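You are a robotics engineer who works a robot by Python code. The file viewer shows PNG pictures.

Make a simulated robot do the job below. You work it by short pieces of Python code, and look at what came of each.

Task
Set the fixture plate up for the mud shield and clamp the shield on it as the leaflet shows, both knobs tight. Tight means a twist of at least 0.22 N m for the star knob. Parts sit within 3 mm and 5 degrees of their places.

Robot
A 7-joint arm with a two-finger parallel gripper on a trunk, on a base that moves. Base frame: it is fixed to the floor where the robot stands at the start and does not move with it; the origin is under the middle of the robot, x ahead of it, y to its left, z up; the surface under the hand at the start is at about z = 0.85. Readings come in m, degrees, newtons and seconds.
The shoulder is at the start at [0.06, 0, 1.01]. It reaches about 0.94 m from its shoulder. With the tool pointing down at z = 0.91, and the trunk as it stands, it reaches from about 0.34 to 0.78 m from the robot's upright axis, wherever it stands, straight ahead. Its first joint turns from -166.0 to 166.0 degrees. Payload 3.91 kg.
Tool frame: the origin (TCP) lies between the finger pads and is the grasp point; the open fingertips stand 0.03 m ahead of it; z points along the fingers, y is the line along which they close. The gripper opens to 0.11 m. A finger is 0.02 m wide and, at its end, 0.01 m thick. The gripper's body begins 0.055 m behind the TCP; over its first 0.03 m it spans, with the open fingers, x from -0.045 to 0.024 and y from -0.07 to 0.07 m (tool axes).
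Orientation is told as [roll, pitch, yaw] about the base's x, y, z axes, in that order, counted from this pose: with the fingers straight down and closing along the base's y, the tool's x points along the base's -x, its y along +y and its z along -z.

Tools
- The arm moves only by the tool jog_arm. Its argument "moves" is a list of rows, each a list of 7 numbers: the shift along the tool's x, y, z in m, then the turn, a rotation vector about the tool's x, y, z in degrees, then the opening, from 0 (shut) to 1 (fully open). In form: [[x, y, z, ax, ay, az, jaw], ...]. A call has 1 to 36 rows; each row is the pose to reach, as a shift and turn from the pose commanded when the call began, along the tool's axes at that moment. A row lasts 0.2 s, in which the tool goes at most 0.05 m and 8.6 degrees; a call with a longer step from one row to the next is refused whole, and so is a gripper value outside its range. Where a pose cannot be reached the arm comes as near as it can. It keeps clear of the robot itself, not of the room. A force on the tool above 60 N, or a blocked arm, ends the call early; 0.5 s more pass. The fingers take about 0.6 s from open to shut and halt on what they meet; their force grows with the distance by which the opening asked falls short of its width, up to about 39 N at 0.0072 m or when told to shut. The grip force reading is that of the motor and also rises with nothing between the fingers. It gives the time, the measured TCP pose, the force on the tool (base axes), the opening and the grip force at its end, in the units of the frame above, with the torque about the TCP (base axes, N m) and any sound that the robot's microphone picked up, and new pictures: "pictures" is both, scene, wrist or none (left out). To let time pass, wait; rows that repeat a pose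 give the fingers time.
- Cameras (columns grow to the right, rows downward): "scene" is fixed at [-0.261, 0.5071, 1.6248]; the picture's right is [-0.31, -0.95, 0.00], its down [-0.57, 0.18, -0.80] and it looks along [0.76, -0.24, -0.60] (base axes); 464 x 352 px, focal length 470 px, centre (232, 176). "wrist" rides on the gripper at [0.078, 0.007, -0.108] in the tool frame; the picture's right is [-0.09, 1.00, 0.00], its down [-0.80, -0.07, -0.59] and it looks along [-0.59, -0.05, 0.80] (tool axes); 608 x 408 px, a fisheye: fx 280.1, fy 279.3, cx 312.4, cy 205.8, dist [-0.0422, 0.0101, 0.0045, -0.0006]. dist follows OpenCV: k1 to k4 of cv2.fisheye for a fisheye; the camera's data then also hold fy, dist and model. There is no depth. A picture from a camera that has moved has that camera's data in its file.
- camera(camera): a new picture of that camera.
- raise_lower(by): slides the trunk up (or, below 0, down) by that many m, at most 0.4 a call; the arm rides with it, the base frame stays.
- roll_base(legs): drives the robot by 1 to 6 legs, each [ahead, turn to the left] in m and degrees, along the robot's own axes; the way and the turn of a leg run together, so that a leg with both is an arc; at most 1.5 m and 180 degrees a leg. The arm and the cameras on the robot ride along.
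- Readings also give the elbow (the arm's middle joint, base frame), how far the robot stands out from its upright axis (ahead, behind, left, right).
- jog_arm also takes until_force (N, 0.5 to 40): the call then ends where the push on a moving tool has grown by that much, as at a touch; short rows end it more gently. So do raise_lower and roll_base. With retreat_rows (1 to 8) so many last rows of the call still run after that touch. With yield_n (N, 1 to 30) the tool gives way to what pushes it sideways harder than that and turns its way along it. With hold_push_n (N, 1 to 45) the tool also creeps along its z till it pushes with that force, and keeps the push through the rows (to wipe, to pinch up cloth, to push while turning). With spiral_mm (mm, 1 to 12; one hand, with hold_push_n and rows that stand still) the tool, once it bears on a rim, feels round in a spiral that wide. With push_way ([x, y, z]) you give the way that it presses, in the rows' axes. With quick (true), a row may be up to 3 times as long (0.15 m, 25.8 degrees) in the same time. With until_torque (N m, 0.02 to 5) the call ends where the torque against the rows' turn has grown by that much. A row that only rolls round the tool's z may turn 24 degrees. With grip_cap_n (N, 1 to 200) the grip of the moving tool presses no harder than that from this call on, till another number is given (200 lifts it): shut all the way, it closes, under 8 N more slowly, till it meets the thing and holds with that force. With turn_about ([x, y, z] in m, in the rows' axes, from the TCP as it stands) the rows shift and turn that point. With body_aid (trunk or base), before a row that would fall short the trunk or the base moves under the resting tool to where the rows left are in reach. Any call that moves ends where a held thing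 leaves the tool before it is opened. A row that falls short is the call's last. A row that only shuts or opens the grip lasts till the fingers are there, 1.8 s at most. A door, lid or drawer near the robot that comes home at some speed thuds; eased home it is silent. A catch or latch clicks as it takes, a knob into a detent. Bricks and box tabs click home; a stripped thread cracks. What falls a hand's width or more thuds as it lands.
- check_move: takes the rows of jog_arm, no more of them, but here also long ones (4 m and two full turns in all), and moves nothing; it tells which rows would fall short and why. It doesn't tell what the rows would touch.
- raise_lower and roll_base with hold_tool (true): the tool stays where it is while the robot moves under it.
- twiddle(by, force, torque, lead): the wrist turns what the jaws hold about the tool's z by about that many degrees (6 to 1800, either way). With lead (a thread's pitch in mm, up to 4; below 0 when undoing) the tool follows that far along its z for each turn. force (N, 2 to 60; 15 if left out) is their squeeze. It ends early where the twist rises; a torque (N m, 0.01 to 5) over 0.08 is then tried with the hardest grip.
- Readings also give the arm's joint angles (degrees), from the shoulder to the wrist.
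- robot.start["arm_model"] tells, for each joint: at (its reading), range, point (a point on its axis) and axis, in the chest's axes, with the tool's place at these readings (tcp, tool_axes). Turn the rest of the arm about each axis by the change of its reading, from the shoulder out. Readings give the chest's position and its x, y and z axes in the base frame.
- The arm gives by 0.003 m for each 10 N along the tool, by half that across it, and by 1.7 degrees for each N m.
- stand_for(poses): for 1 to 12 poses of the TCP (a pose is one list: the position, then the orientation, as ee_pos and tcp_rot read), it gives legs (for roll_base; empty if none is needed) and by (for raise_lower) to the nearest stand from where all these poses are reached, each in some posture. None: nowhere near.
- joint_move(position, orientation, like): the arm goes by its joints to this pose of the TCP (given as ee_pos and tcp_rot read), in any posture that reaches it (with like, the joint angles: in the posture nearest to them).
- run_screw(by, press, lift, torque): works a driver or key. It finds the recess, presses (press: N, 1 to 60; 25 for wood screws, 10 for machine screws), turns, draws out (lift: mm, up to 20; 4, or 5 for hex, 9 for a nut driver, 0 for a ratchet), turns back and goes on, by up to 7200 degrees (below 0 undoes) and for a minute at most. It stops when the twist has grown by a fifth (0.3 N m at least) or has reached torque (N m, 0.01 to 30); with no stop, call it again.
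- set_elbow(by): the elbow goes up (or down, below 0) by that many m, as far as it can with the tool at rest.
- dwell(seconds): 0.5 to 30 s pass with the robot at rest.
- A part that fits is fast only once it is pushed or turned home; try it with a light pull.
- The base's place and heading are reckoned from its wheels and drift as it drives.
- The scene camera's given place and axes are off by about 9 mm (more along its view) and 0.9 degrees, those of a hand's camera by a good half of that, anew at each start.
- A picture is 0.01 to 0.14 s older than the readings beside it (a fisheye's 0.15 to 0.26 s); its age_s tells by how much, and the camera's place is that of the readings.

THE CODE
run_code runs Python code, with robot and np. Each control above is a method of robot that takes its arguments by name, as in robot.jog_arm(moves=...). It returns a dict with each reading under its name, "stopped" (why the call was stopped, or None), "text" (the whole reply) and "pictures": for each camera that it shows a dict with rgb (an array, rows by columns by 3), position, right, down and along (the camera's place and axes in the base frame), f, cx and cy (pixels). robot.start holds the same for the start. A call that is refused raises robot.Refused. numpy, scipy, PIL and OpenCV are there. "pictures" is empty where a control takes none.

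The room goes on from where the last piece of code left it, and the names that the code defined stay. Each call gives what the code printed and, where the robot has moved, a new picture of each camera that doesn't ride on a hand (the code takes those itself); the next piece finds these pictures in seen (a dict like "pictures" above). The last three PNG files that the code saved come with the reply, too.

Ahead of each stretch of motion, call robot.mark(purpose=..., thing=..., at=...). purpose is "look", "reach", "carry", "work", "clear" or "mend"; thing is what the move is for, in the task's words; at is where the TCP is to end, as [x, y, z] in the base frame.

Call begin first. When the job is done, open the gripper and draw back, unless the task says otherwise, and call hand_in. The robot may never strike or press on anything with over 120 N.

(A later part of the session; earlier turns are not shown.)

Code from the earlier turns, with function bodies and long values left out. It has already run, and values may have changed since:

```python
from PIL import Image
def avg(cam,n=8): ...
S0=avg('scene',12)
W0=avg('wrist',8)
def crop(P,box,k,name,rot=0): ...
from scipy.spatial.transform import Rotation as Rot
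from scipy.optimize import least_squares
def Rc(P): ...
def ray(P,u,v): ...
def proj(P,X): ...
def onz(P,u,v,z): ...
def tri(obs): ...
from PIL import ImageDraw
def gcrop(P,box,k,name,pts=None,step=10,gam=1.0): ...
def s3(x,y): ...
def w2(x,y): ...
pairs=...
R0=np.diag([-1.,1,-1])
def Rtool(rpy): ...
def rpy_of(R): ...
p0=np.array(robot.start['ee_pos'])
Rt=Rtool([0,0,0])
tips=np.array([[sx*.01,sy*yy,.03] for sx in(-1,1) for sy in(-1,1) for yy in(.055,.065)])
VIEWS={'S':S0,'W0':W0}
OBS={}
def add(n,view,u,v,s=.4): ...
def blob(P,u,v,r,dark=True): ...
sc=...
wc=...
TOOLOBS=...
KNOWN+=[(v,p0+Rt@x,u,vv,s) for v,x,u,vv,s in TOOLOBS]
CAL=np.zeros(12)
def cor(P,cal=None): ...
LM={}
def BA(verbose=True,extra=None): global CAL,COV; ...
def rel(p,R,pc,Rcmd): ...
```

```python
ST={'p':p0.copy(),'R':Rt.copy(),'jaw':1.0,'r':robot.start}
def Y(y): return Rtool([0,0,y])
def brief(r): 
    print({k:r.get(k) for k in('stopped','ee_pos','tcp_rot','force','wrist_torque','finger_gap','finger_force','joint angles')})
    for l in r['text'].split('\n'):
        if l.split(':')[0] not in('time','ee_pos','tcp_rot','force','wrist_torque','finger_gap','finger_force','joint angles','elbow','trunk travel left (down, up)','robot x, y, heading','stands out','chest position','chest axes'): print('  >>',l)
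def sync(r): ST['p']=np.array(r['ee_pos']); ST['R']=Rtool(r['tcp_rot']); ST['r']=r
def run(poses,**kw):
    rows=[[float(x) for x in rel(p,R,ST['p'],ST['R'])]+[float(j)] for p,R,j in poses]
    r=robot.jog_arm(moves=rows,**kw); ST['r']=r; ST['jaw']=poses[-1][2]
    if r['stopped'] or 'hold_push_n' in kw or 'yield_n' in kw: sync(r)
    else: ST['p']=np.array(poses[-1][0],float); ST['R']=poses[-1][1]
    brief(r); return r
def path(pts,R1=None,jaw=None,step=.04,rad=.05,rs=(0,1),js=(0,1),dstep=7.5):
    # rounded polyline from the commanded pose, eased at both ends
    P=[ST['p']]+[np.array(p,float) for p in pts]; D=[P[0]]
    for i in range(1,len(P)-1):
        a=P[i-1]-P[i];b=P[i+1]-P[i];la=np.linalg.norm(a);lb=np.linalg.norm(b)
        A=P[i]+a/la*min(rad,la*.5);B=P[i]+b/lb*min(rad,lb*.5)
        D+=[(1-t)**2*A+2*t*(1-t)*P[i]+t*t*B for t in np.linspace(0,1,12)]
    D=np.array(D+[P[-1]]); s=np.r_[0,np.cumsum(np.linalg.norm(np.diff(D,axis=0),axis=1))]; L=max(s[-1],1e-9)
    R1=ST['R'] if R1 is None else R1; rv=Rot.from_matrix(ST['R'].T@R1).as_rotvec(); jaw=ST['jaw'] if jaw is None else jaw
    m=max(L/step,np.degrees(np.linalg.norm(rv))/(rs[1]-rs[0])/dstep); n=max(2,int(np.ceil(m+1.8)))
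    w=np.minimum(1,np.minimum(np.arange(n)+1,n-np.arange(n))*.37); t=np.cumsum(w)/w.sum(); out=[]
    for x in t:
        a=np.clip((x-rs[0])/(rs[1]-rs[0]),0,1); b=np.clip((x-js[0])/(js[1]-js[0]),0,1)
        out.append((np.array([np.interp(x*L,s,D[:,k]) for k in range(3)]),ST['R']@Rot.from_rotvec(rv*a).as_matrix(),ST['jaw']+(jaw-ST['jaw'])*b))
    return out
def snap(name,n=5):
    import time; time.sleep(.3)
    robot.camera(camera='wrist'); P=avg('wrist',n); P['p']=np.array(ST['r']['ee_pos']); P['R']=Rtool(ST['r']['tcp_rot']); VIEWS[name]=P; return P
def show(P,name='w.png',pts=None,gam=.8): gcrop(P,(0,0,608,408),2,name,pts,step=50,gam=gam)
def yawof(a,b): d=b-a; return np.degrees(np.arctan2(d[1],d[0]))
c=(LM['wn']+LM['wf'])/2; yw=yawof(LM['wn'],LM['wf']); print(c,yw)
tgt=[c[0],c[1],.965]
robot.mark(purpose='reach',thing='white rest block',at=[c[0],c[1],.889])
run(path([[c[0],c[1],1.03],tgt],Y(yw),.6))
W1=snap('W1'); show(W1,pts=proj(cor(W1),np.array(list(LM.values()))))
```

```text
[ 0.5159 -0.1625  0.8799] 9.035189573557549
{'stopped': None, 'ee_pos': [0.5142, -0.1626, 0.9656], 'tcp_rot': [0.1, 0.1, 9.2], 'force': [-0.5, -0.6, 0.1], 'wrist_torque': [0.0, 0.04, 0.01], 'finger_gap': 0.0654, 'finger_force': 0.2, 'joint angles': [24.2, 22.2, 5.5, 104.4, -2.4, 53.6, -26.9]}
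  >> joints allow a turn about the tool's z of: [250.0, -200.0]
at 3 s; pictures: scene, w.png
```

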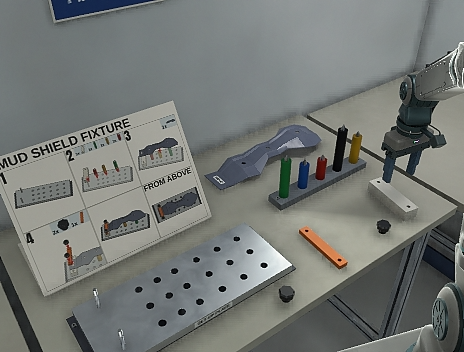

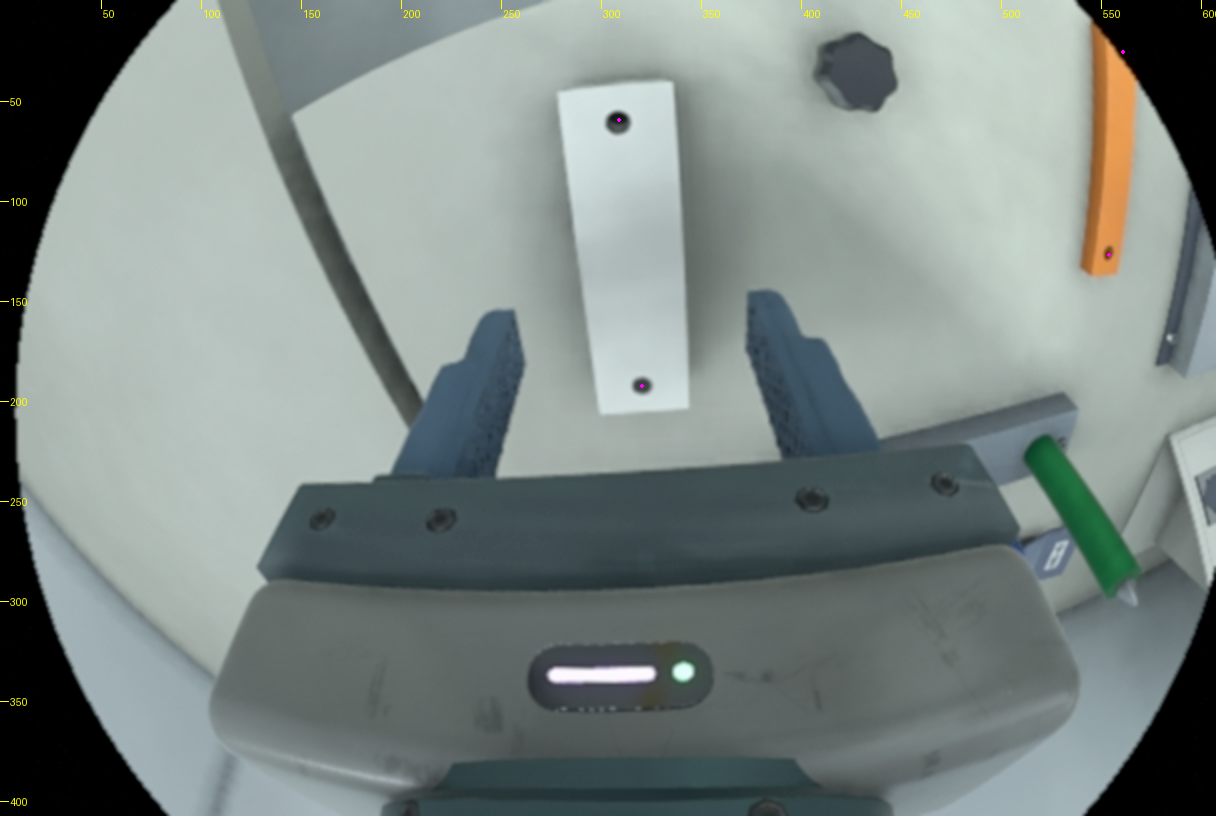

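```python
from scipy.ndimage import map_coordinates, gaussian_filter1d
def circ(P,c,r,span=.45,sign=1,ang=None,chan=None,fixr=False,ret=False):
    Q=cor(P); g=P['rgb'].astype(float).mean(2) if chan is None else chan(P['rgb'].astype(float)); c=np.array(c,float)
    A=np.linspace(0,2*np.pi,48,endpoint=False) if ang is None else np.radians(ang)
    r0=r
    for it in range(3):
        rr=r0*np.linspace(1-span,1+span,41); pts=[]
        for a in A:
            X=c+rr[:,None]*[np.cos(a),np.sin(a),0]; uv=proj(Q,X); pr=map_coordinates(g,[uv[:,1],uv[:,0]],order=1,mode='nearest')
            px=np.linalg.norm(uv[1]-uv[0]); d=sign*gaussian_filter1d(pr,max(.5,.5/px),order=1,mode='nearest')
            if sign==0: d=np.abs(gaussian_filter1d(pr,max(.5,.5/px),order=1,mode='nearest'))
            i=np.argmax(d); w=np.clip(d-.6*d[i],0,None)*(np.abs(np.arange(41)-i)*px<2)
            if w.sum()>0: pts.append((X*w[:,None]).sum(0)/w.sum())
        pts=np.array(pts)
        s=least_squares(lambda x:(np.hypot(pts[:,0]-x[0],pts[:,1]-x[1])-(r0 if fixr else x[2]))*1e3,[c[0],c[1],r],loss='cauchy',f_scale=.2,x_scale=.001)
        c[:2]=s.x[:2]; r=s.x[2]
    if ret: return c,r,np.median(np.abs(s.fun)),proj(Q,pts)
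    return c,r,np.median(np.abs(s.fun))
def addc(n,view,r,s=.3,c=None,**kw):
    P=VIEWS[view]; c0=LM[n] if c is None else c; c,r,e=circ(P,c0,r,**kw); uv=proj(cor(P),c); add(n,view,*uv,s); print(n,view,uv.round(1),'d',((c-c0)*1e3).round(1),'r %.2f e %.2f'%(r*1e3,e)); return c
r=robot.camera(camera='wrist'); print(r['text'])
CAMT=(W0['position']-p0)@Rt; CAMR=Rt.T@Rc(W0)
def toolpose(P):
    R=Rc(P)@np.linalg.inv(CAMR); U,_,Vt=np.linalg.svd(R); R=U@Vt; return P['position']-R@CAMT,R
print(toolpose(W1)[0],rpy_of(toolpose(W1)[1]))
addc('wn','W1',.004,span=.7);addc('wf','W1',.004,span=.7); add('of','W1',*blob(W1,553.5,126.5,4.5))
for x,u,v,s_ in (([.01,-.0327,.03],256.3,154,1),([.01,.0327,.03],373,145.3,1)): KNOWN.append(('W1',W1['p']+W1['R']@x,u,v,s_))
BA(); print(np.linalg.norm(LM['wn']-LM['wf']),np.linalg.norm(LM['on']-LM['of']),np.linalg.norm(LM['h6n']-LM['h6f']))
Q=cor(W1)
print([((onz(Q,*w2(*a),LM['wn'][2])-(LM['wn']+LM['wf'])/2)@Y(yawof(LM['wn'],LM['wf']))*1e3).round(1) for a in((558,92),(673,81),(689,407),(599,414))],yawof(LM['wn'],LM['wf']))
gcrop(W1,(220,120,420,220),7,'a.png',proj(Q,W1['p']+np.array([[sx*.01,sy*.0327,.03] for sx in(-1,1) for sy in(-1,1)])@W1['R'].T))
```

```text
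taken
[ 0.514  -0.1628  0.9651] [ 0.091  -0.0159  9.4303]
wn W1 [308.5  61. ] d [ 1.1 -0.1  0. ] r 4.17 e 0.03
wf W1 [320.6 192.5] d [-0.3 -0.1  0. ] r 4.03 e 0.05
cost 9.553258760378814 wrist [ 0.8066  4.9068 -0.4769] [-0.2366 -0.3247 -0.2137] sd [0.415  0.4389 0.8731] [0.1067 0.1147 0.2113] 
scene [ 5.6635 -9.282  -2.8878] [ 0.3675 -0.8238 -0.439 ]
  S 21 rms 0.08 [-0.  0.];  W0 21 rms 0.07 [ 0. -0.];  W1 3 rms 0.17 [-0.04  0.09];
known [[0.8, 0.4], [-0.1, -0.7], [-0.1, -0.6], [-0.2, -0.4], [0.6, 1.7], [-0.6, -0.9], [0.5, 1.7], [0.5, -0.0], [-0.0, 0.1]]
h1m [0.3557 0.4869 0.8708] [2.6 2.5 1.8]
h2m [0.3697 0.4457 0.8708] [2.4 2.3 1.8]
h3m [0.3835 0.4063 0.8708] [2.3 2.1 1.8]
h4m [0.4015 0.3539 0.8708] [2.1 1.9 1.8]
h5m [0.4194 0.3024 0.8708] [1.9 1.7 1.8]
h6m [0.4376 0.2504 0.8708] [1.7 1.5 1.8]
wn [ 0.4623 -0.1714  0.8776] [0.6 0.4 1.6]
wf [ 0.5722 -0.1536  0.8776] [1.  0.5 1.6]
on [0.3658 0.0637 0.8589] [1.2 0.9 1.3]
of [0.4729 0.095  0.8589] [1.2 1.1 1.3]
0.11134272860025912 0.11154463239476776 0.10031433034884654
[array([ 69.4, -19.4,   0. ]), array([69.8, 20. ,  0. ]), array([-68.6,  19.9,   0. ]), array([-69.1, -20.1,   0. ])] 9.203409352558658
at 3 s; pictures: a.png
```

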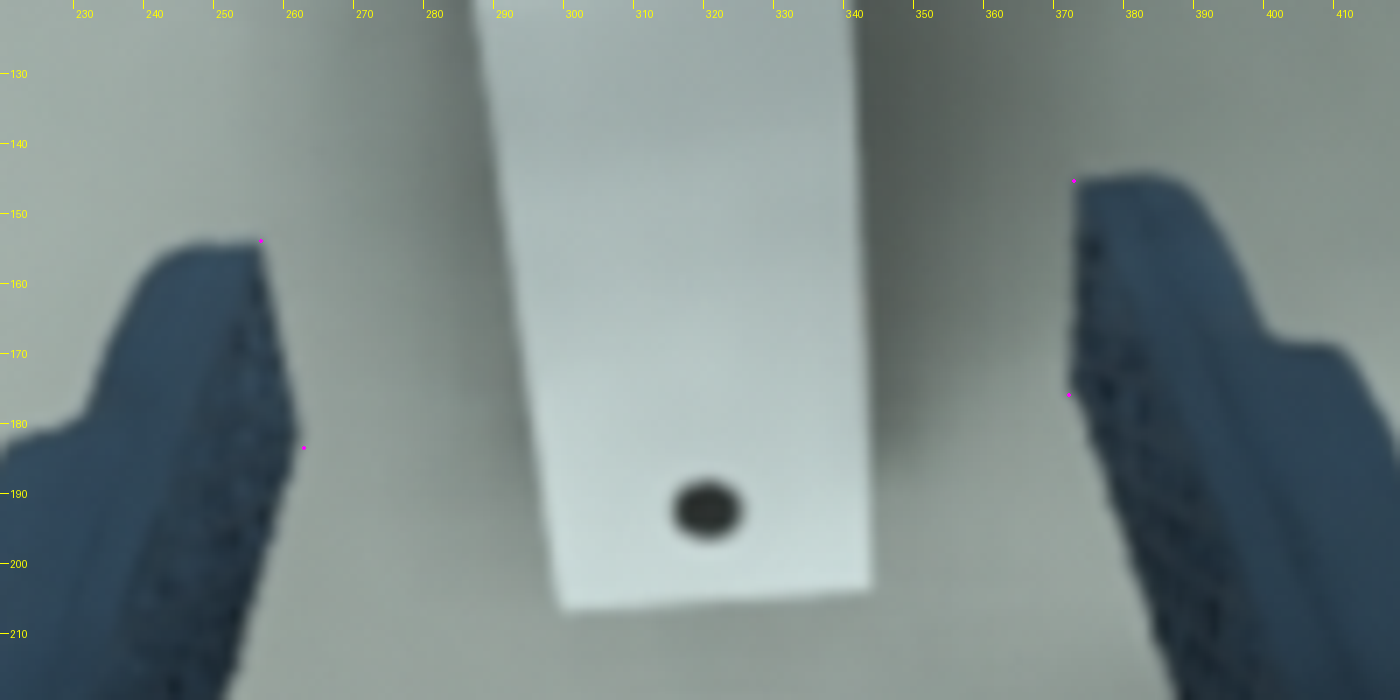

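```python
def snap(name,n=5):
    import time; time.sleep(.3)
    robot.camera(camera='wrist'); P=avg('wrist',n); P['p'],P['R']=toolpose(P); VIEWS[name]=P
    print(name,'pose',P['p'],rpy_of(P['R']).round(2),'meas-cmd mm',((P['p']-ST['p'])*1e3).round(1)); return P
c=(LM['wn']+LM['wf'])/2
run(path([[c[0]+.0015,c[1],.887]],Y(9.0),.55,step=.03))
r=run([(ST['p'],ST['R'],0)])
W2=snap('W2'); show(W2,pts=proj(cor(W2),np.array(list(LM.values()))))
```

```text
{'stopped': None, 'ee_pos': [0.5178, -0.1633, 0.9083], 'tcp_rot': [-2.3, -0.4, 9.2], 'force': [-4.1, 3.0, 49.6], 'wrist_torque': [-1.61, 0.04, -0.14], 'finger_gap': 0.0606, 'finger_force': 0.2, 'joint angles': [21.9, 27.6, 3.8, 107.1, -5.1, 44.2, -24.2]}
  >> joints allow a turn about the tool's z of: [250.0, -190.0]
{'stopped': None, 'ee_pos': [0.5193, -0.1667, 0.9097], 'tcp_rot': [-1.1, -0.5, 9.1], 'force': [1.0, -3.3, 51.6], 'wrist_torque': [-0.22, 0.27, -0.07], 'finger_gap': 0.0, 'finger_force': 29.9, 'joint angles': [22.9, 27.8, 4.3, 106.3, -4.0, 45.3, -25.3]}
  >> mean force: [-0.92, -2.98, 50.1]
  >> joints allow a turn about the tool's z of: [250.0, -190.0]
W2 pose [ 0.5204 -0.167   0.9096] [-1.15 -0.38  9.2 ] meas-cmd mm [ 1.7 -4.5 22.6]
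at 5 s; pictures: scene, w.png
```

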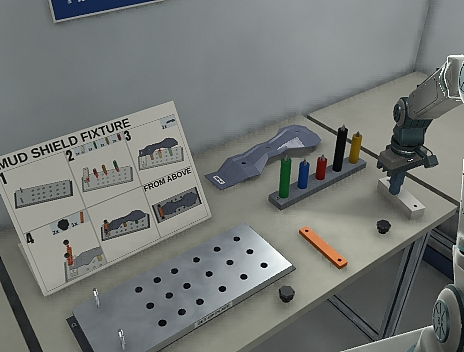

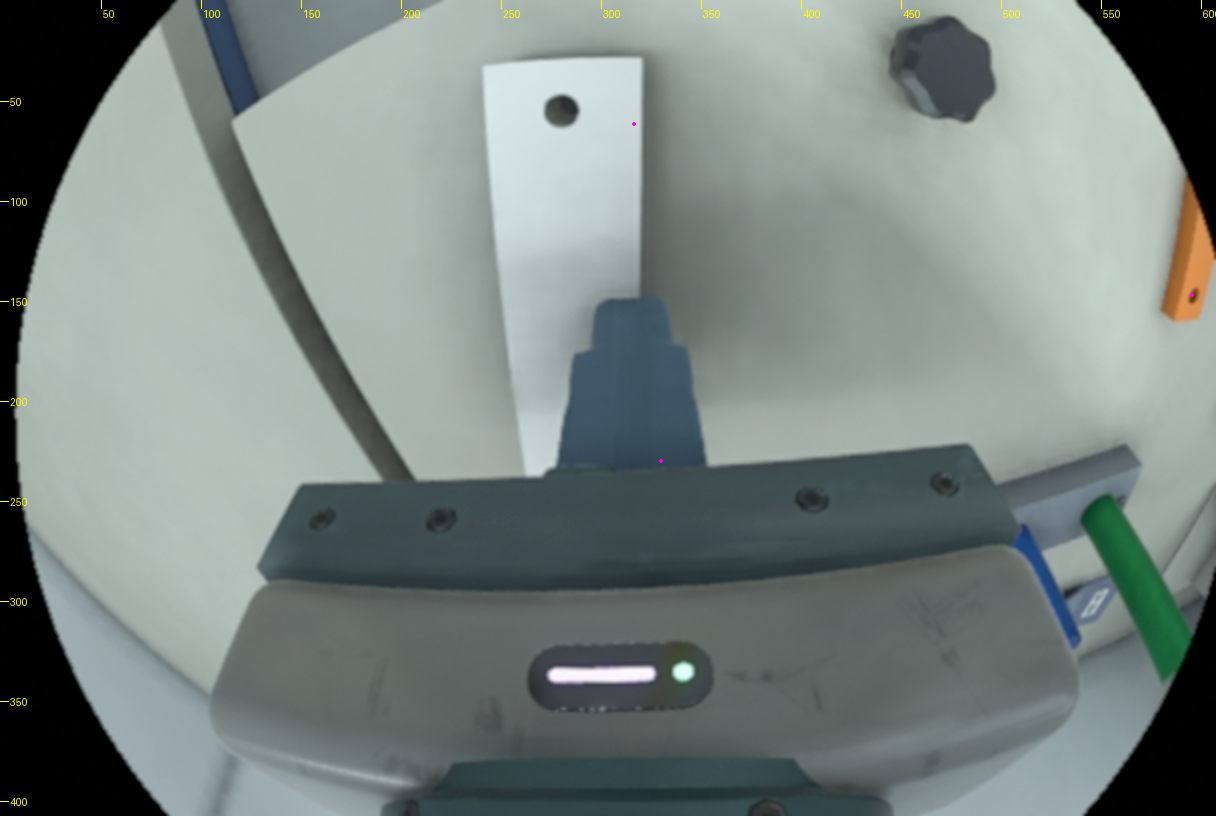

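```python
Q=cor(W2); zt=.8796
n_,r_,e_=circ(W2,onz(Q,280,55,zt),.004,span=.6); print(n_,r_)
e1=[onz(Q,*w2(*a),zt) for a in((483,66),(527,470))]; e2=[onz(Q,*w2(*a),zt) for a in((643,58),(640,290))]
print(yawof(*e1),yawof(*e2)); yb=(yawof(*e1)+yawof(*e2))/2
c=n_+.0555*np.array([np.cos(np.radians(yb)),np.sin(np.radians(yb)),0]); print(c)
robot.mark(purpose='mend',thing='white rest block',at=[c[0],c[1],.945])
ps=path([ST['p']+[0,0,.05],[c[0]+.001,c[1],.945]],Y(yb),0,step=.02,rad=.02)
ps=[(p,R,.75 if p[2]>.928 else 0) for p,R,j in ps]
print([(p.round(4),j) for p,R,j in ps])
run(ps)
W3=snap('W3'); show(W3)
```

```text
[ 0.4596 -0.1894  0.8796] 0.004281402788134771
4.1340356068336765 3.8237718368359492
[ 0.515  -0.1856  0.8796]
[(array([ 0.5187, -0.1625,  0.8932]), 0), (array([ 0.5187, -0.1625,  0.9056]), 0), (array([ 0.5187, -0.1627,  0.9224]), 0), (array([ 0.518 , -0.1687,  0.9377]), 0.75), (array([ 0.5167, -0.1798,  0.943 ]), 0.75), (array([ 0.516 , -0.1856,  0.945 ]), 0.75)]
{'stopped': None, 'ee_pos': [0.5154, -0.1847, 0.9449], 'tcp_rot': [-0.1, 0.0, 4.1], 'force': [0.2, -0.2, -0.8], 'wrist_torque': [-0.02, 0.0, -0.02], 'finger_gap': 0.0827, 'finger_force': 0.0, 'joint angles': [24.8, 25.0, 3.4, 103.6, -1.9, 51.4, -24.6]}
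  >> joints allow a turn about the tool's z of: [250.0, -200.0]
W3 pose [ 0.5172 -0.1851  0.9451] [-0.14  0.01  4.24] meas-cmd mm [1.2 0.5 0.1]
at 6 s; pictures: scene, w.png
```

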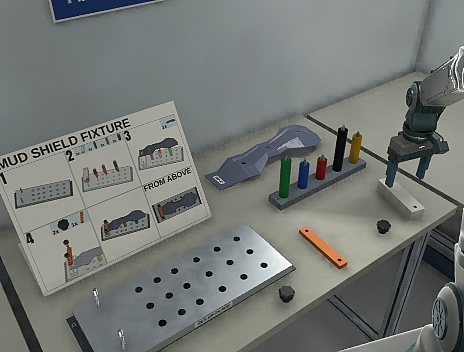

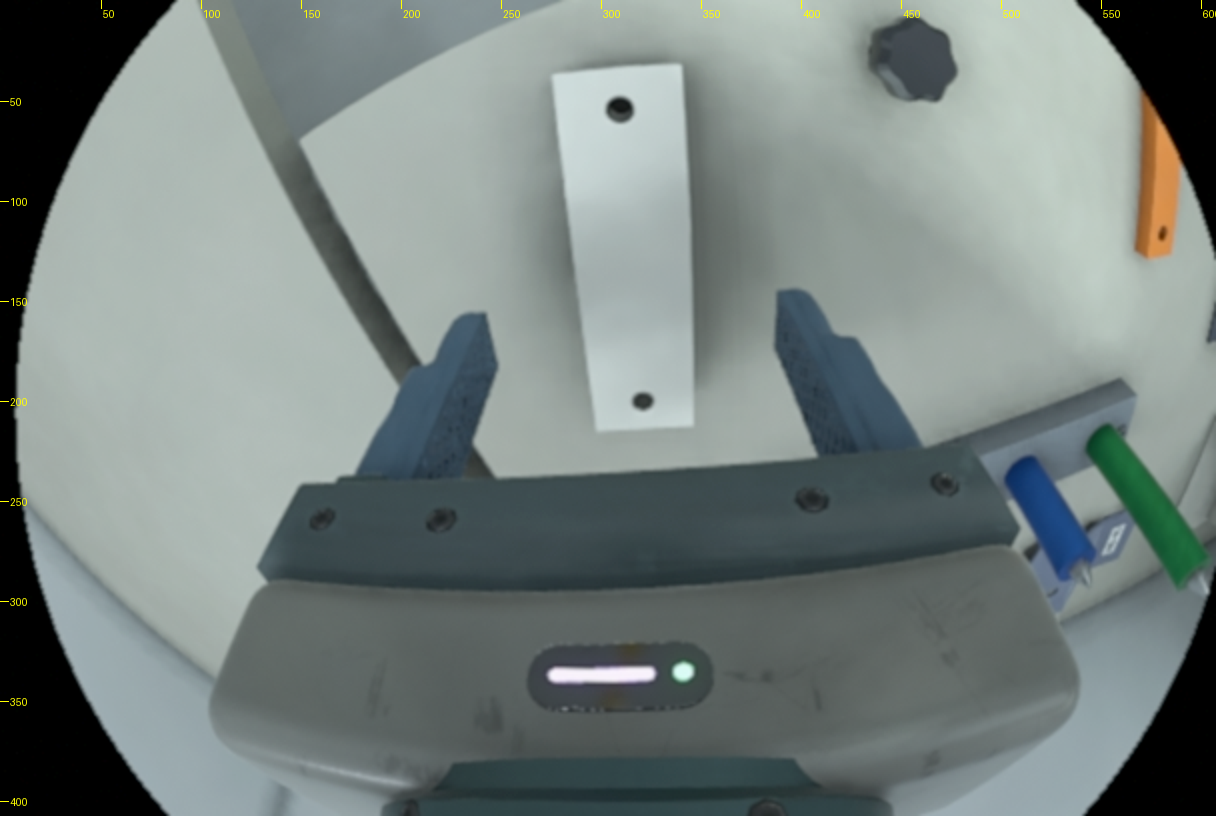

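```python
Q=cor(W3)
a_=circ(W3,onz(Q,309.5,54,zt),.004,span=.6);b_=circ(W3,onz(Q,321,200,zt),.004,span=.6); print(a_,b_,np.linalg.norm(a_[0]-b_[0]),yawof(a_[0],b_[0]))
c=(a_[0]+b_[0])/2; d=c-W3['p']; print(d)
tgt=[ST['p'][0]+d[0],ST['p'][1]+d[1],.888]
robot.mark(purpose='reach',thing='white rest block',at=tgt)
r=run(path([tgt],step=.02),until_force=8)
if not r['stopped'] and abs(r['force'][2])<4:
    r=run([(ST['p'],ST['R'],0)])
W4=snap('W4'); show(W4)
```

```text
(array([ 0.4581, -0.1881,  0.8796]), np.float64(0.004239828460356914), np.float64(0.03742596935241539)) (array([ 0.5682, -0.1815,  0.8796]), np.float64(0.004071679528436072), np.float64(0.046093647157119215)) 0.11036420577021316 3.443845309741312
[-0.004   0.0003 -0.0655]
{'stopped': None, 'ee_pos': [0.5111, -0.1864, 0.8873], 'tcp_rot': [-0.1, 0.0, 4.1], 'force': [-0.1, -0.4, 0.1], 'wrist_torque': [-0.02, -0.02, 0.01], 'finger_gap': 0.0827, 'finger_force': 0.1, 'joint angles': [24.8, 29.7, 3.0, 107.2, -2.3, 43.1, -24.6]}
  >> joints allow a turn about the tool's z of: [250.0, -200.0]
{'stopped': None, 'ee_pos': [0.5107, -0.1862, 0.8875], 'tcp_rot': [-0.1, 0.0, 4.1], 'force': [-0.2, -0.3, 0.7], 'wrist_torque': [0.0, -0.07, -0.02], 'finger_gap': 0.0398, 'finger_force': 39.5, 'joint angles': [24.7, 29.7, 3.0, 107.3, -2.3, 43.1, -24.5]}
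  >> mean force: [-0.02, 0.1, 0.42]
  >> joints allow a turn about the tool's z of: [250.0, -200.0]
W4 pose [ 0.5122 -0.1868  0.8866] [-0.19  0.08  4.35] meas-cmd mm [ 0.2 -1.5 -1.4]
at 10 s; pictures: scene, w.png
```

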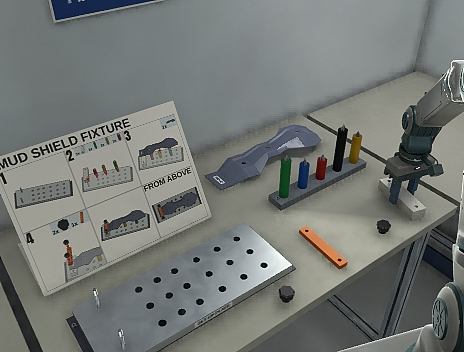

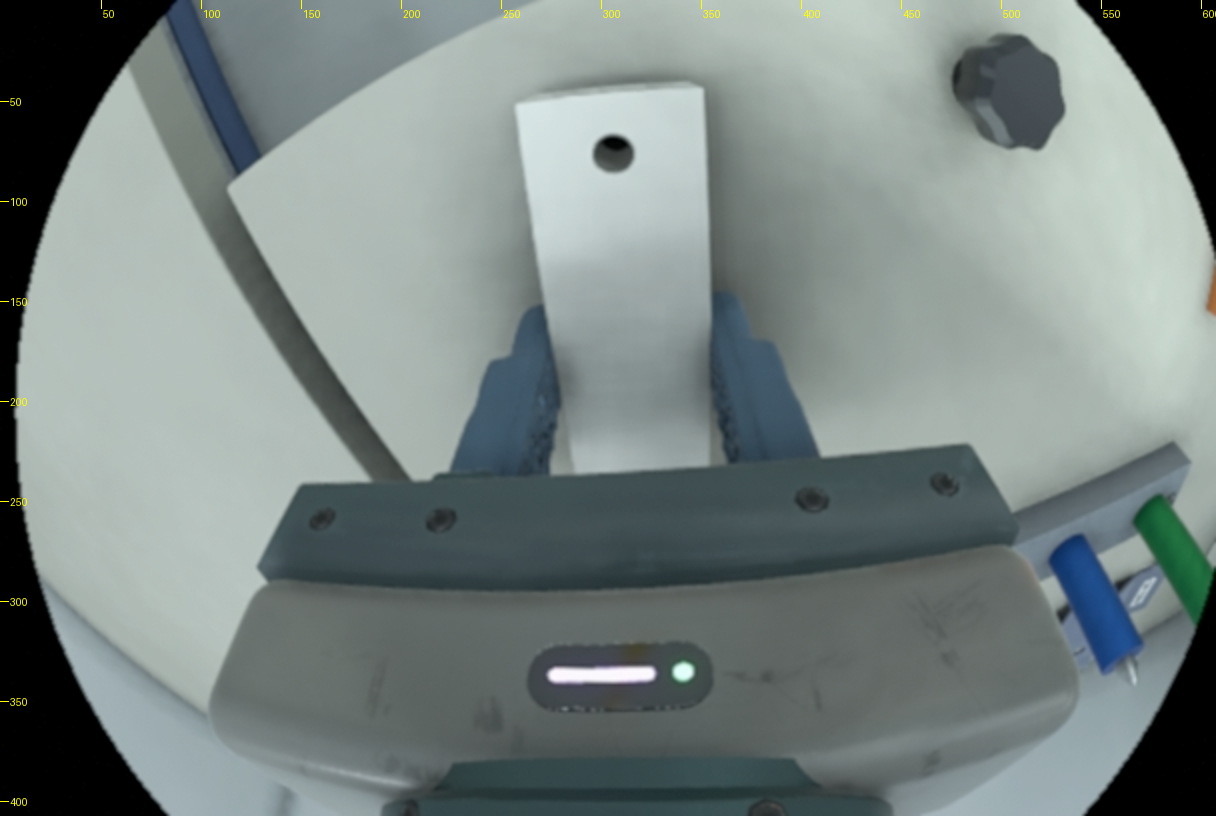

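```python
SQ=cor(S0); zp=LM['h1m'][2]
sF=onz(SQ,98,306.5,zp); sN=onz(SQ,123.3,348,zp); print(sF,sN,np.linalg.norm(sF-sN),yawof(sN,sF),yawof(LM['h6m'],LM['h1m'])-90)
yp=19.1; ex=np.array([np.cos(np.radians(yp)),np.sin(np.radians(yp)),0]); ey=np.array([-ex[1],ex[0],0]); ez=np.array([0,0,1.])
sc_=(sF+sN)/2
def Z(p,z): return np.array([p[0],p[1],z])
robot.mark(purpose='carry',thing='white rest block',at=Z(sc_,.909).tolist())
ps=path([Z(ST['p'],1.0),Z(sc_-.07*ey,.99)],Y(yp),0,step=.045,rad=.07,rs=(.12,.95)); print(len(ps))
r=run(ps)
W5=snap('W5',8); show(W5,pts=proj(cor(W5),np.array(list(LM.values())+[sF,sN])))
```

```text
[0.3827 0.5851 0.8708] [0.2749 0.5475 0.8708] 0.11415595830631907 19.200524068394557 19.10371019646165
20
{'stopped': None, 'ee_pos': [0.3514, 0.5006, 0.9894], 'tcp_rot': [-0.2, 0.0, 19.0], 'force': [0.2, -0.2, -2.2], 'wrist_torque': [0.0, 0.03, -0.02], 'finger_gap': 0.0392, 'finger_force': 39.1, 'joint angles': [-42.7, 36.5, 27.0, 80.0, -17.2, 67.6, 52.7]}
  >> joints allow a turn about the tool's z of: [170.0, -250.0]
W5 pose [0.3514 0.4998 0.9897] [-0.2   0.08 19.11] meas-cmd mm [-0.3 -0.3 -0.3]
at 15 s; pictures: scene, w.png
```

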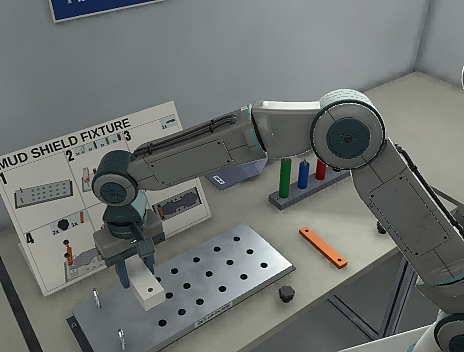

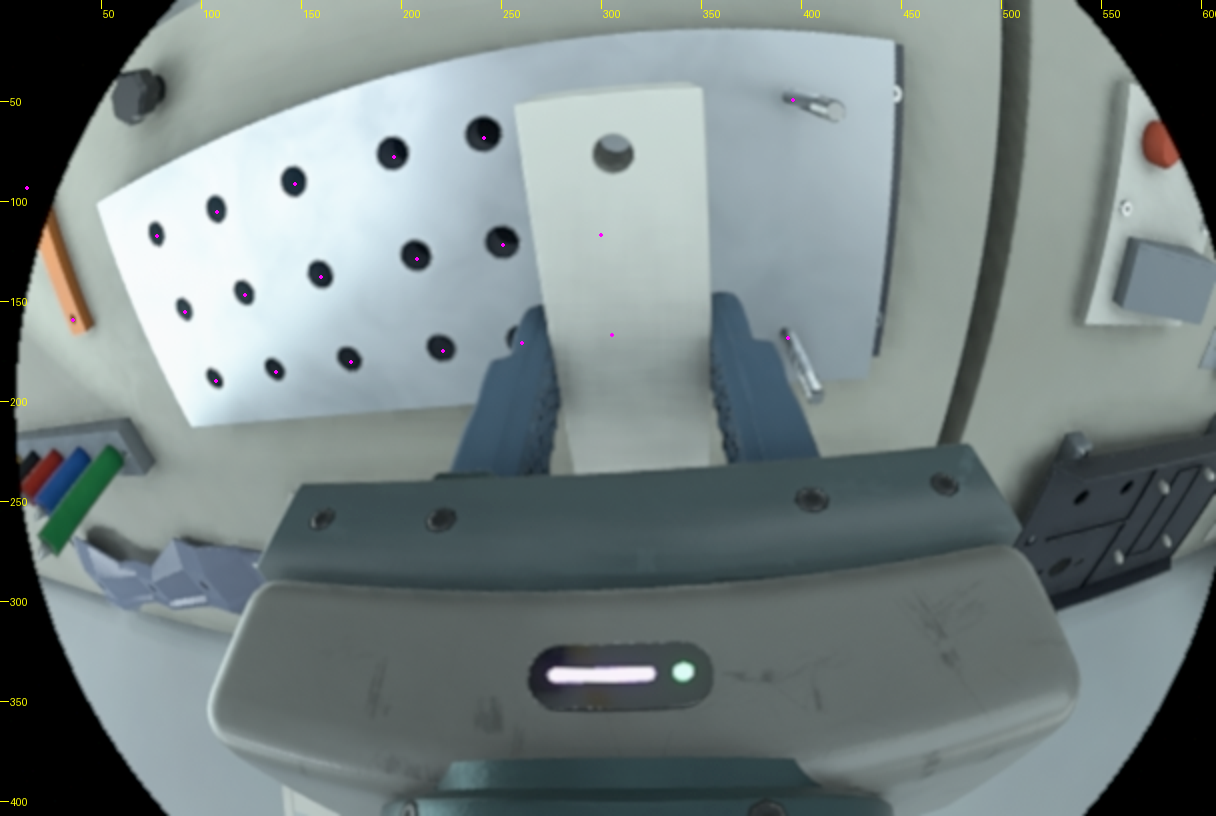

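```python
for k in('W2','W3','W4'): VIEWS.pop(k,None)
W0['p'],W0['R']=toolpose(W0); W1['p'],W1['R']=toolpose(W1)
TOOLOBS=[([.01,-.055,.03],220.8,158.3,1.),([-.01,-.055,.03],228,184.5,2.),([.01,.055,.03],410.7,144.2,1.),([-.01,.055,.03],407,171.5,2.),([.01,-.0327,.03],256.3,154,1),([.01,.0327,.03],373,145.3,1)]
KNOWN=KNOWN[:3]
TC=dict(W0); TC['position']=CAMT; TC['right'],TC['down'],TC['along']=CAMR.T; TC.pop('p')
def cor(P,cal=None,dv=None):
    cal=CAL if cal is None else cal
    c=cal[:6] if P.get('model')=='fisheye' else cal[6:12]
    R=Rc(P); U,_,Vt=np.linalg.svd(R); R=U@Vt; R2=R@Rot.from_rotvec(c[3:]).as_matrix(); Q=dict(P); pos=P['position']+R@c[:3]
    dv=P.get('dv') if dv is None else dv
    if dv is not None:
        dR=Rot.from_rotvec(dv[3:]).as_matrix(); pos=P['p']+dv[:3]+dR@(pos-P['p']); R2=dR@R2; Q['p']=P['p']+dv[:3]; Q['R']=dR@P['R']
    Q['position']=pos; Q['right'],Q['down'],Q['along']=R2.T; return Q
def intool(P):
    # the same picture, with the camera placed in a frame at the TCP (x ahead, y left, z up for a yaw of 0)
    Q=dict(TC); Q['rgb']=P['rgb']; Q['position']=R0@CAMT; Q['right'],Q['down'],Q['along']=(R0@CAMR).T; Q.pop('dv',None); return Q
def BA(verbose=True,only=None):
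    global CAL,COV
    names=[n for n in OBS if len(OBS[n])>=2]
    V={k:cor(P) for k,P in VIEWS.items()}
    X0=np.array([LM[n] if n in LM else tri([(V[o[0]],o[1],o[2]) for o in OBS[n]])[0] for n in names]); ix={n:i for i,n in enumerate(names)}
    byv={}
    for n in names:
        for o in OBS[n]: byv.setdefault(o[0],[]).append((ix[n],o[1],o[2],o[3]))
    byv={k:np.array(v) for k,v in byv.items()}; wv=[k for k in byv if k!='S']; n0=12+6*len(wv)
    hs=[ix[n] for n in names if n[0]=='h']
    def f(x):
        X=x[n0:].reshape(-1,3); DV=x[12:n0].reshape(-1,6); V={k:cor(VIEWS[k],x[:12],DV[i]) for i,k in enumerate(wv)}; V['S']=cor(S0,x[:12]); r=[]
        for k,a in byv.items(): r.append(((proj(V[k],X[a[:,0].astype(int)])-a[:,1:3])/a[:,3:4]).ravel())
        for v,Xk,u,vv,s in KNOWN: r.append((proj(V[v],Xk)-[u,vv])/s)
        T=cor(TC,x[:12],None)
        r.append(((proj(T,np.array([o[0] for o in TOOLOBS]))-[o[1:3] for o in TOOLOBS])/np.array([[o[3]] for o in TOOLOBS])).ravel())
        r+= [x[:3]/.004,x[3:6]/.007,x[6:9]/np.array([.007,.007,.012]),x[9:12]/.012,(DV[:,:3]/.0008).ravel(),(DV[:,3:]/.002).ravel()]
        r.append((X[hs,2]-X[hs,2].mean())/.0001)
        for a,b in (('wn','wf'),('on','of'),('studN','studF')):
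            if a in ix and b in ix: r.append([(X[ix[a],2]-X[ix[b],2])/.0002,(np.linalg.norm(X[ix[a]]-X[ix[b]])-np.linalg.norm(X[ix['wn']]-X[ix['wf']]))/.0002])
        r.append([(X[ix['wn'],2]-.8796)/.001])
        if 'studN' in ix:
            e=X[ix['h1m']]-X[ix['h6m']]; e/=np.linalg.norm(e); r.append([e@(X[ix['studN']]-X[ix['studF']])/.0002, np.cross(e,(X[ix['studN']]+X[ix['studF']])/2-X[ix['h2m']])[2]/.0004])
        return np.concatenate(r)
    x0=np.r_[CAL,np.concatenate([VIEWS[k].get('dv',np.zeros(6)) for k in wv]),X0.ravel()]
    s=least_squares(f,x0,loss='soft_l1',f_scale=2.,x_scale=.001,max_nfev=25)
    CAL=s.x[:12]; COV=np.linalg.inv(s.jac.T@s.jac); sd=np.sqrt(np.diag(COV))
    for i,k in enumerate(wv): VIEWS[k]['dv']=s.x[12+6*i:18+6*i]
    for n,i in ix.items(): LM[n]=s.x[n0+3*i:n0+3+3*i]
    if verbose:
        print('cost %.1f'%s.cost,'wrist',(CAL[:3]*1e3).round(2),np.degrees(CAL[3:6]).round(2),'sd',(sd[:3]*1e3).round(2),np.degrees(sd[3:6]).round(2),'scene',(CAL[6:9]*1e3).round(1),np.degrees(CAL[9:]).round(2))
        for k,a in list(byv.items()):
            if only is not None and k not in only: continue
            e=proj(cor(VIEWS[k]),s.x[n0:].reshape(-1,3)[a[:,0].astype(int)])-a[:,1:3]; dv=VIEWS[k].get('dv',np.zeros(6)); print(' ',k,len(a),'rms %.2f'%np.sqrt((e**2).mean()),(dv[:3]*1e3).round(1),np.degrees(dv[3:]).round(2))
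        for n,i in ix.items():
            if (n in only) if only is not None else (n[0]!='h' or n[2]=='m'): print(n,LM[n],(sd[n0+3*i:n0+3+3*i]*1e3).round(1))
for n in sc:
    if n[0]=='h' and n[1]!='1' and n!='h2f': addc(n,'W5',.0075,.25)
add('of','W5',*blob(W5,35.5,158.5,4),.5)
BA()
gcrop(W5,(380,30,440,75),14,'a.png',step=5);gcrop(W5,(375,155,430,210),14,'b.png',step=5);gcrop(S0,(80,280,140,352),14,'c.png',step=5)
```

```text
h3f W5 [220.  173.6] d [-1.3 -0.9  0. ] r 7.68 e 0.06
h4f W5 [174.2 179. ] d [-1.6 -0.7  0. ] r 7.53 e 0.08
h5f W5 [136.9 184.2] d [-1.5 -0.6  0. ] r 7.35 e 0.07
h6f W5 [106.8 188.8] d [-2.  -0.4  0. ] r 7.22 e 0.06
h2m W5 [250.6 120.8] d [-1.3 -0.5  0. ] r 7.72 e 0.05
h3m W5 [207.4 127.3] d [-1.3 -0.7  0. ] r 7.67 e 0.04
h4m W5 [159.6 136.8] d [-1.3 -0.3  0. ] r 7.57 e 0.06
h5m W5 [121.6 145.9] d [-1.3 -0.7  0. ] r 7.45 e 0.07
h6m W5 [ 91.6 154.1] d [-1.6 -0.6  0. ] r 7.31 e 0.06
h2n W5 [241.1  66.6] d [-1.4 -0.7  0. ] r 7.77 e 0.03
h3n W5 [195.8  76.3] d [-1.3 -0.9  0. ] r 7.73 e 0.03
h4n W5 [146.3  90.3] d [-1.4 -0.8  0. ] r 7.63 e 0.04
h5n W5 [107.6 104.1] d [-1.3 -0.7  0. ] r 7.51 e 0.05
h6n W5 [ 77.8 116.5] d [-1.4 -0.5  0. ] r 7.34 e 0.08
cost 14.6 wrist [ 0.79  4.72 -1.1 ] [-0.28 -0.34 -0.32] sd [0.44 0.57 0.85] [0.17 0.11 0.1 ] scene [ 6.8 -8.3 -1.3] [ 0.41 -0.84 -0.5 ]
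  S 21 rms 0.11 [0. 0. 0.] [0. 0. 0.]
  W0 21 rms 0.07 [-0.   0.1  0.3] [0.03 0.03 0.04]
  W5 15 rms 0.24 [ 0.2 -0.2  0. ] [-0.07 -0.04  0.02]
  W1 3 rms 0.11 [-0.1  0.1  0.4] [ 0.01 -0.01 -0.06]
h1m [0.3542 0.4854 0.8722] [1.1 1.  1.1]
h2m [0.3682 0.4447 0.8722] [1.  0.8 1.1]
h3m [0.382  0.4051 0.8722] [1.  0.8 1.1]
h4m [0.4001 0.3532 0.8722] [1.  0.8 1.1]
h5m [0.4182 0.3014 0.8722] [1.  0.8 1.1]
h6m [0.4363 0.2496 0.8722] [1.  0.8 1.1]
wn [ 0.4618 -0.1714  0.8786] [0.9 0.7 0.9]
wf [ 0.5718 -0.1536  0.8786] [1.1 0.7 0.9]
on [0.3655 0.0634 0.8593] [0.9 0.7 1.1]
of [0.4723 0.095  0.8592] [0.9 0.8 1. ]
at 15 s; pictures: a.png, b.png, c.png
```

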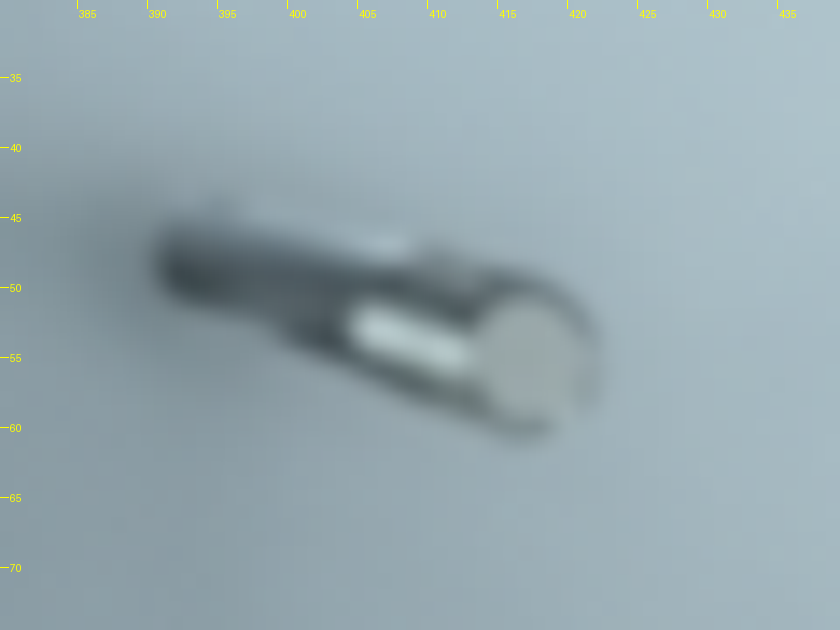

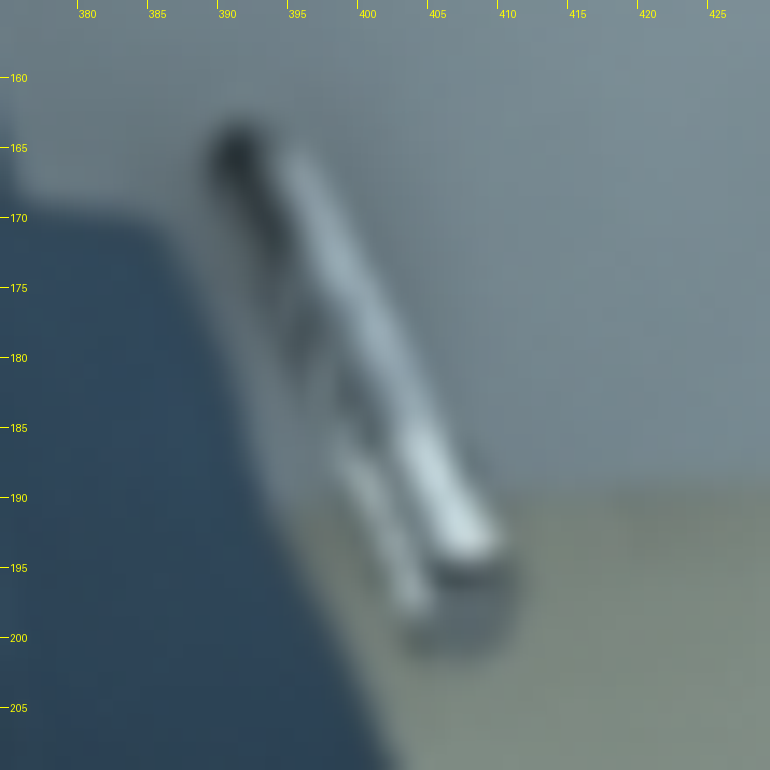

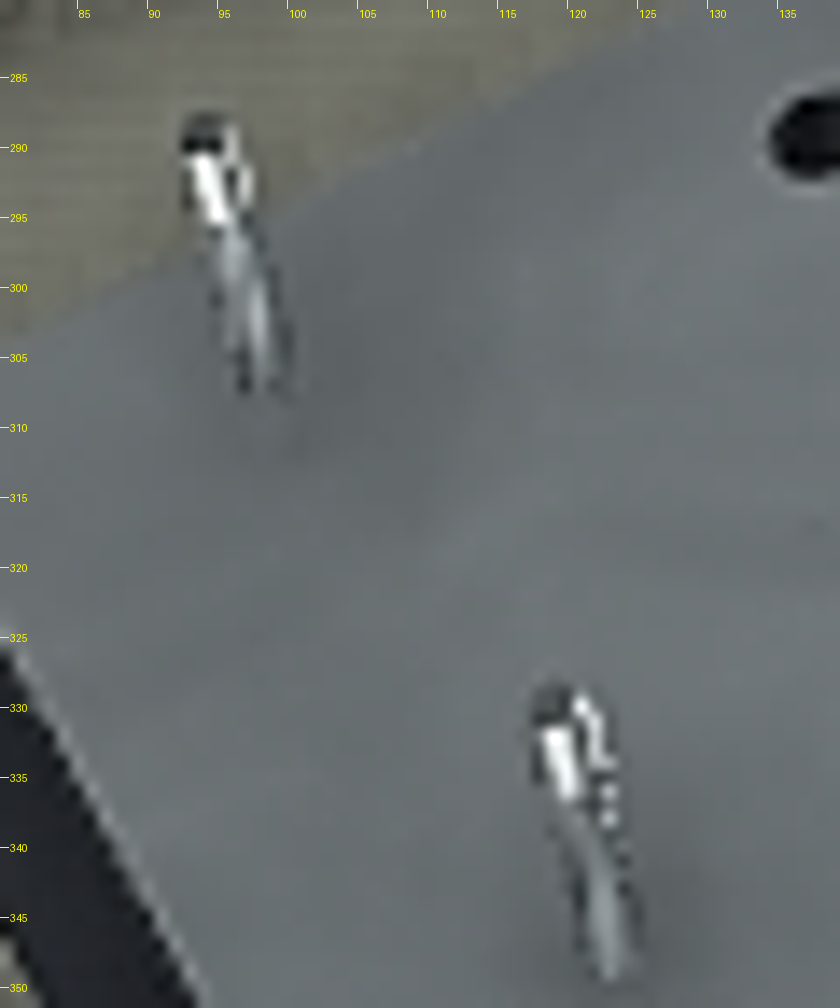

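```python
add('studN','W5',417.0,55.0,.3);add('studF','W5',407.3,198.2,.5);add('studN','S',119.3,330,.4);add('studF','S',94.3,289.1,.4)
for n in('studN','studF'): print(tri([(cor(VIEWS[o[0]]),o[1],o[2]) for o in OBS[n]]))
BA(only=['W5','studN','studF','h1m'])
Q=cor(W5); zp=LM['h1m'][2]
print(onz(Q,394,48.6,zp),onz(Q,393,166.5,zp),yawof(LM['studN'],LM['studF']),np.linalg.norm(LM['studN']-LM['studF']))
T=intool(W5);TQ=cor(T); dz=.879-.8875
hn=circ(T,onz(TQ,306,76,dz),.0042,span=.4); print(hn)
def edge(P,a,b,w=.003,n=25,sign=0,chan=None):
    Q=cor(P); g=P['rgb'].astype(float).mean(2) if chan is None else chan(P['rgb'].astype(float)); a=np.array(a);b=np.array(b); d=(b-a)/np.linalg.norm(b-a); nn=np.array([-d[1],d[0],0]); out=[]
    for t in np.linspace(0,1,n):
        X=a+(b-a)*t+np.linspace(-w,w,41)[:,None]*nn; uv=proj(Q,X); pr=map_coordinates(g,[uv[:,1],uv[:,0]],order=1); px=np.linalg.norm(uv[1]-uv[0])
        dd=np.abs(gaussian_filter1d(pr,max(.5,.5/px),order=1,mode='nearest')); i=np.argmax(dd); ww=np.clip(dd-.6*dd[i],0,None)*(np.abs(np.arange(41)-i)*px<2); out.append((X*ww[:,None]).sum(0)/ww.sum())
    return np.array(out)
for s_ in(-1,1):
    E=edge(T,[-.06,s_*.02,dz],[.02,s_*.02,dz]); k=np.polyfit(E[:,0],E[:,1],1); print(np.degrees(k[0]),k[1],np.std(E[:,1]-np.polyval(k,E[:,0])))
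print(Q['p'],rpy_of(Q['R']),ST['p'])
```

```text
(array([0.2737, 0.5454, 0.9259]), [array([-0.2, -0.1]), array([-0.1, -0. ])])
(array([0.3786, 0.5813, 0.9267]), [array([-0.1, -0.3]), array([-0.1, -0.1])])
cost 15.4 wrist [ 0.8  4.7 -1.1] [-0.28 -0.34 -0.32] sd [0.44 0.55 0.84] [0.17 0.11 0.1 ] scene [ 7.3 -9.2 -1.6] [ 0.37 -0.87 -0.5 ]
  W5 17 rms 0.23 [ 0.2 -0.3 -0.1] [-0.09 -0.05  0.02]
h1m [0.3542 0.4855 0.8723] [1.  1.  1.1]
studN [0.2738 0.5453 0.926 ] [1.  1.  1.3]
studF [0.3792 0.5819 0.926 ] [1.1 1.  1.2]
[0.2747 0.5446 0.8723] [0.3798 0.5825 0.8723] 19.15527713745645 0.11150530189088628
(array([-0.0552,  0.0005, -0.0085]), np.float64(0.004421884088796429), np.float64(0.040257418458741326))
-0.7442974862996836 -0.020077390920386594 0.0008290874411345232
0.44846122121285265 0.02032878937746032 0.0005342449477910131
[0.3516 0.4996 0.9896] [-0.303   0.066  19.1338] [0.3517 0.5002 0.99  ]
at 15 s; pictures: none, as the robot has not moved
```

```python
T4=intool(W4); print(circ(T4,hn[0],.0042,span=.4))
for s_ in(-1,1):
    E=edge(T4,[-.06,s_*.02,dz],[.02,s_*.02,dz],w=.002); k=np.polyfit(E[:,0],E[:,1],1); print(np.degrees(k[0]),k[1],np.std(E[:,1]-np.polyval(k,E[:,0])))
yp=19.15; ex=np.array([np.cos(np.radians(yp)),np.sin(np.radians(yp)),0]); ey=np.array([-ex[1],ex[0],0])
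tg=Z(LM['studN']+.0552*ex-.0004*ey,.970)
r=run(path([Z(tg,.98),tg],Y(yp),step=.025,rad=.02))
W6=snap('W6',8); show(W6,pts=proj(cor(W6),np.array(list(LM.values()))))
```

```text
(array([-0.055 ,  0.0005, -0.0085]), np.float64(0.004323166686607188), np.float64(0.02912323631597616))
-0.921770282760401 -0.019822672461514933 0.0005215959354063094
-0.5904292790699743 0.019806684052766824 0.00015759251405894224
{'stopped': None, 'ee_pos': [0.3261, 0.5626, 0.9691], 'tcp_rot': [-0.2, 0.0, 19.0], 'force': [0.4, 0.2, -2.1], 'wrist_torque': [-0.01, 0.05, -0.02], 'finger_gap': 0.0392, 'finger_force': 39.2, 'joint angles': [-50.6, 44.5, 25.7, 69.0, -18.9, 70.7, 57.0]}
  >> joints allow a turn about the tool's z of: [140.0, -250.0]
W6 pose [0.3265 0.5631 0.9692] [-0.18  0.16 19.14] meas-cmd mm [ 0.4  0.1 -0.8]
at 16 s; pictures: scene, w.png
```

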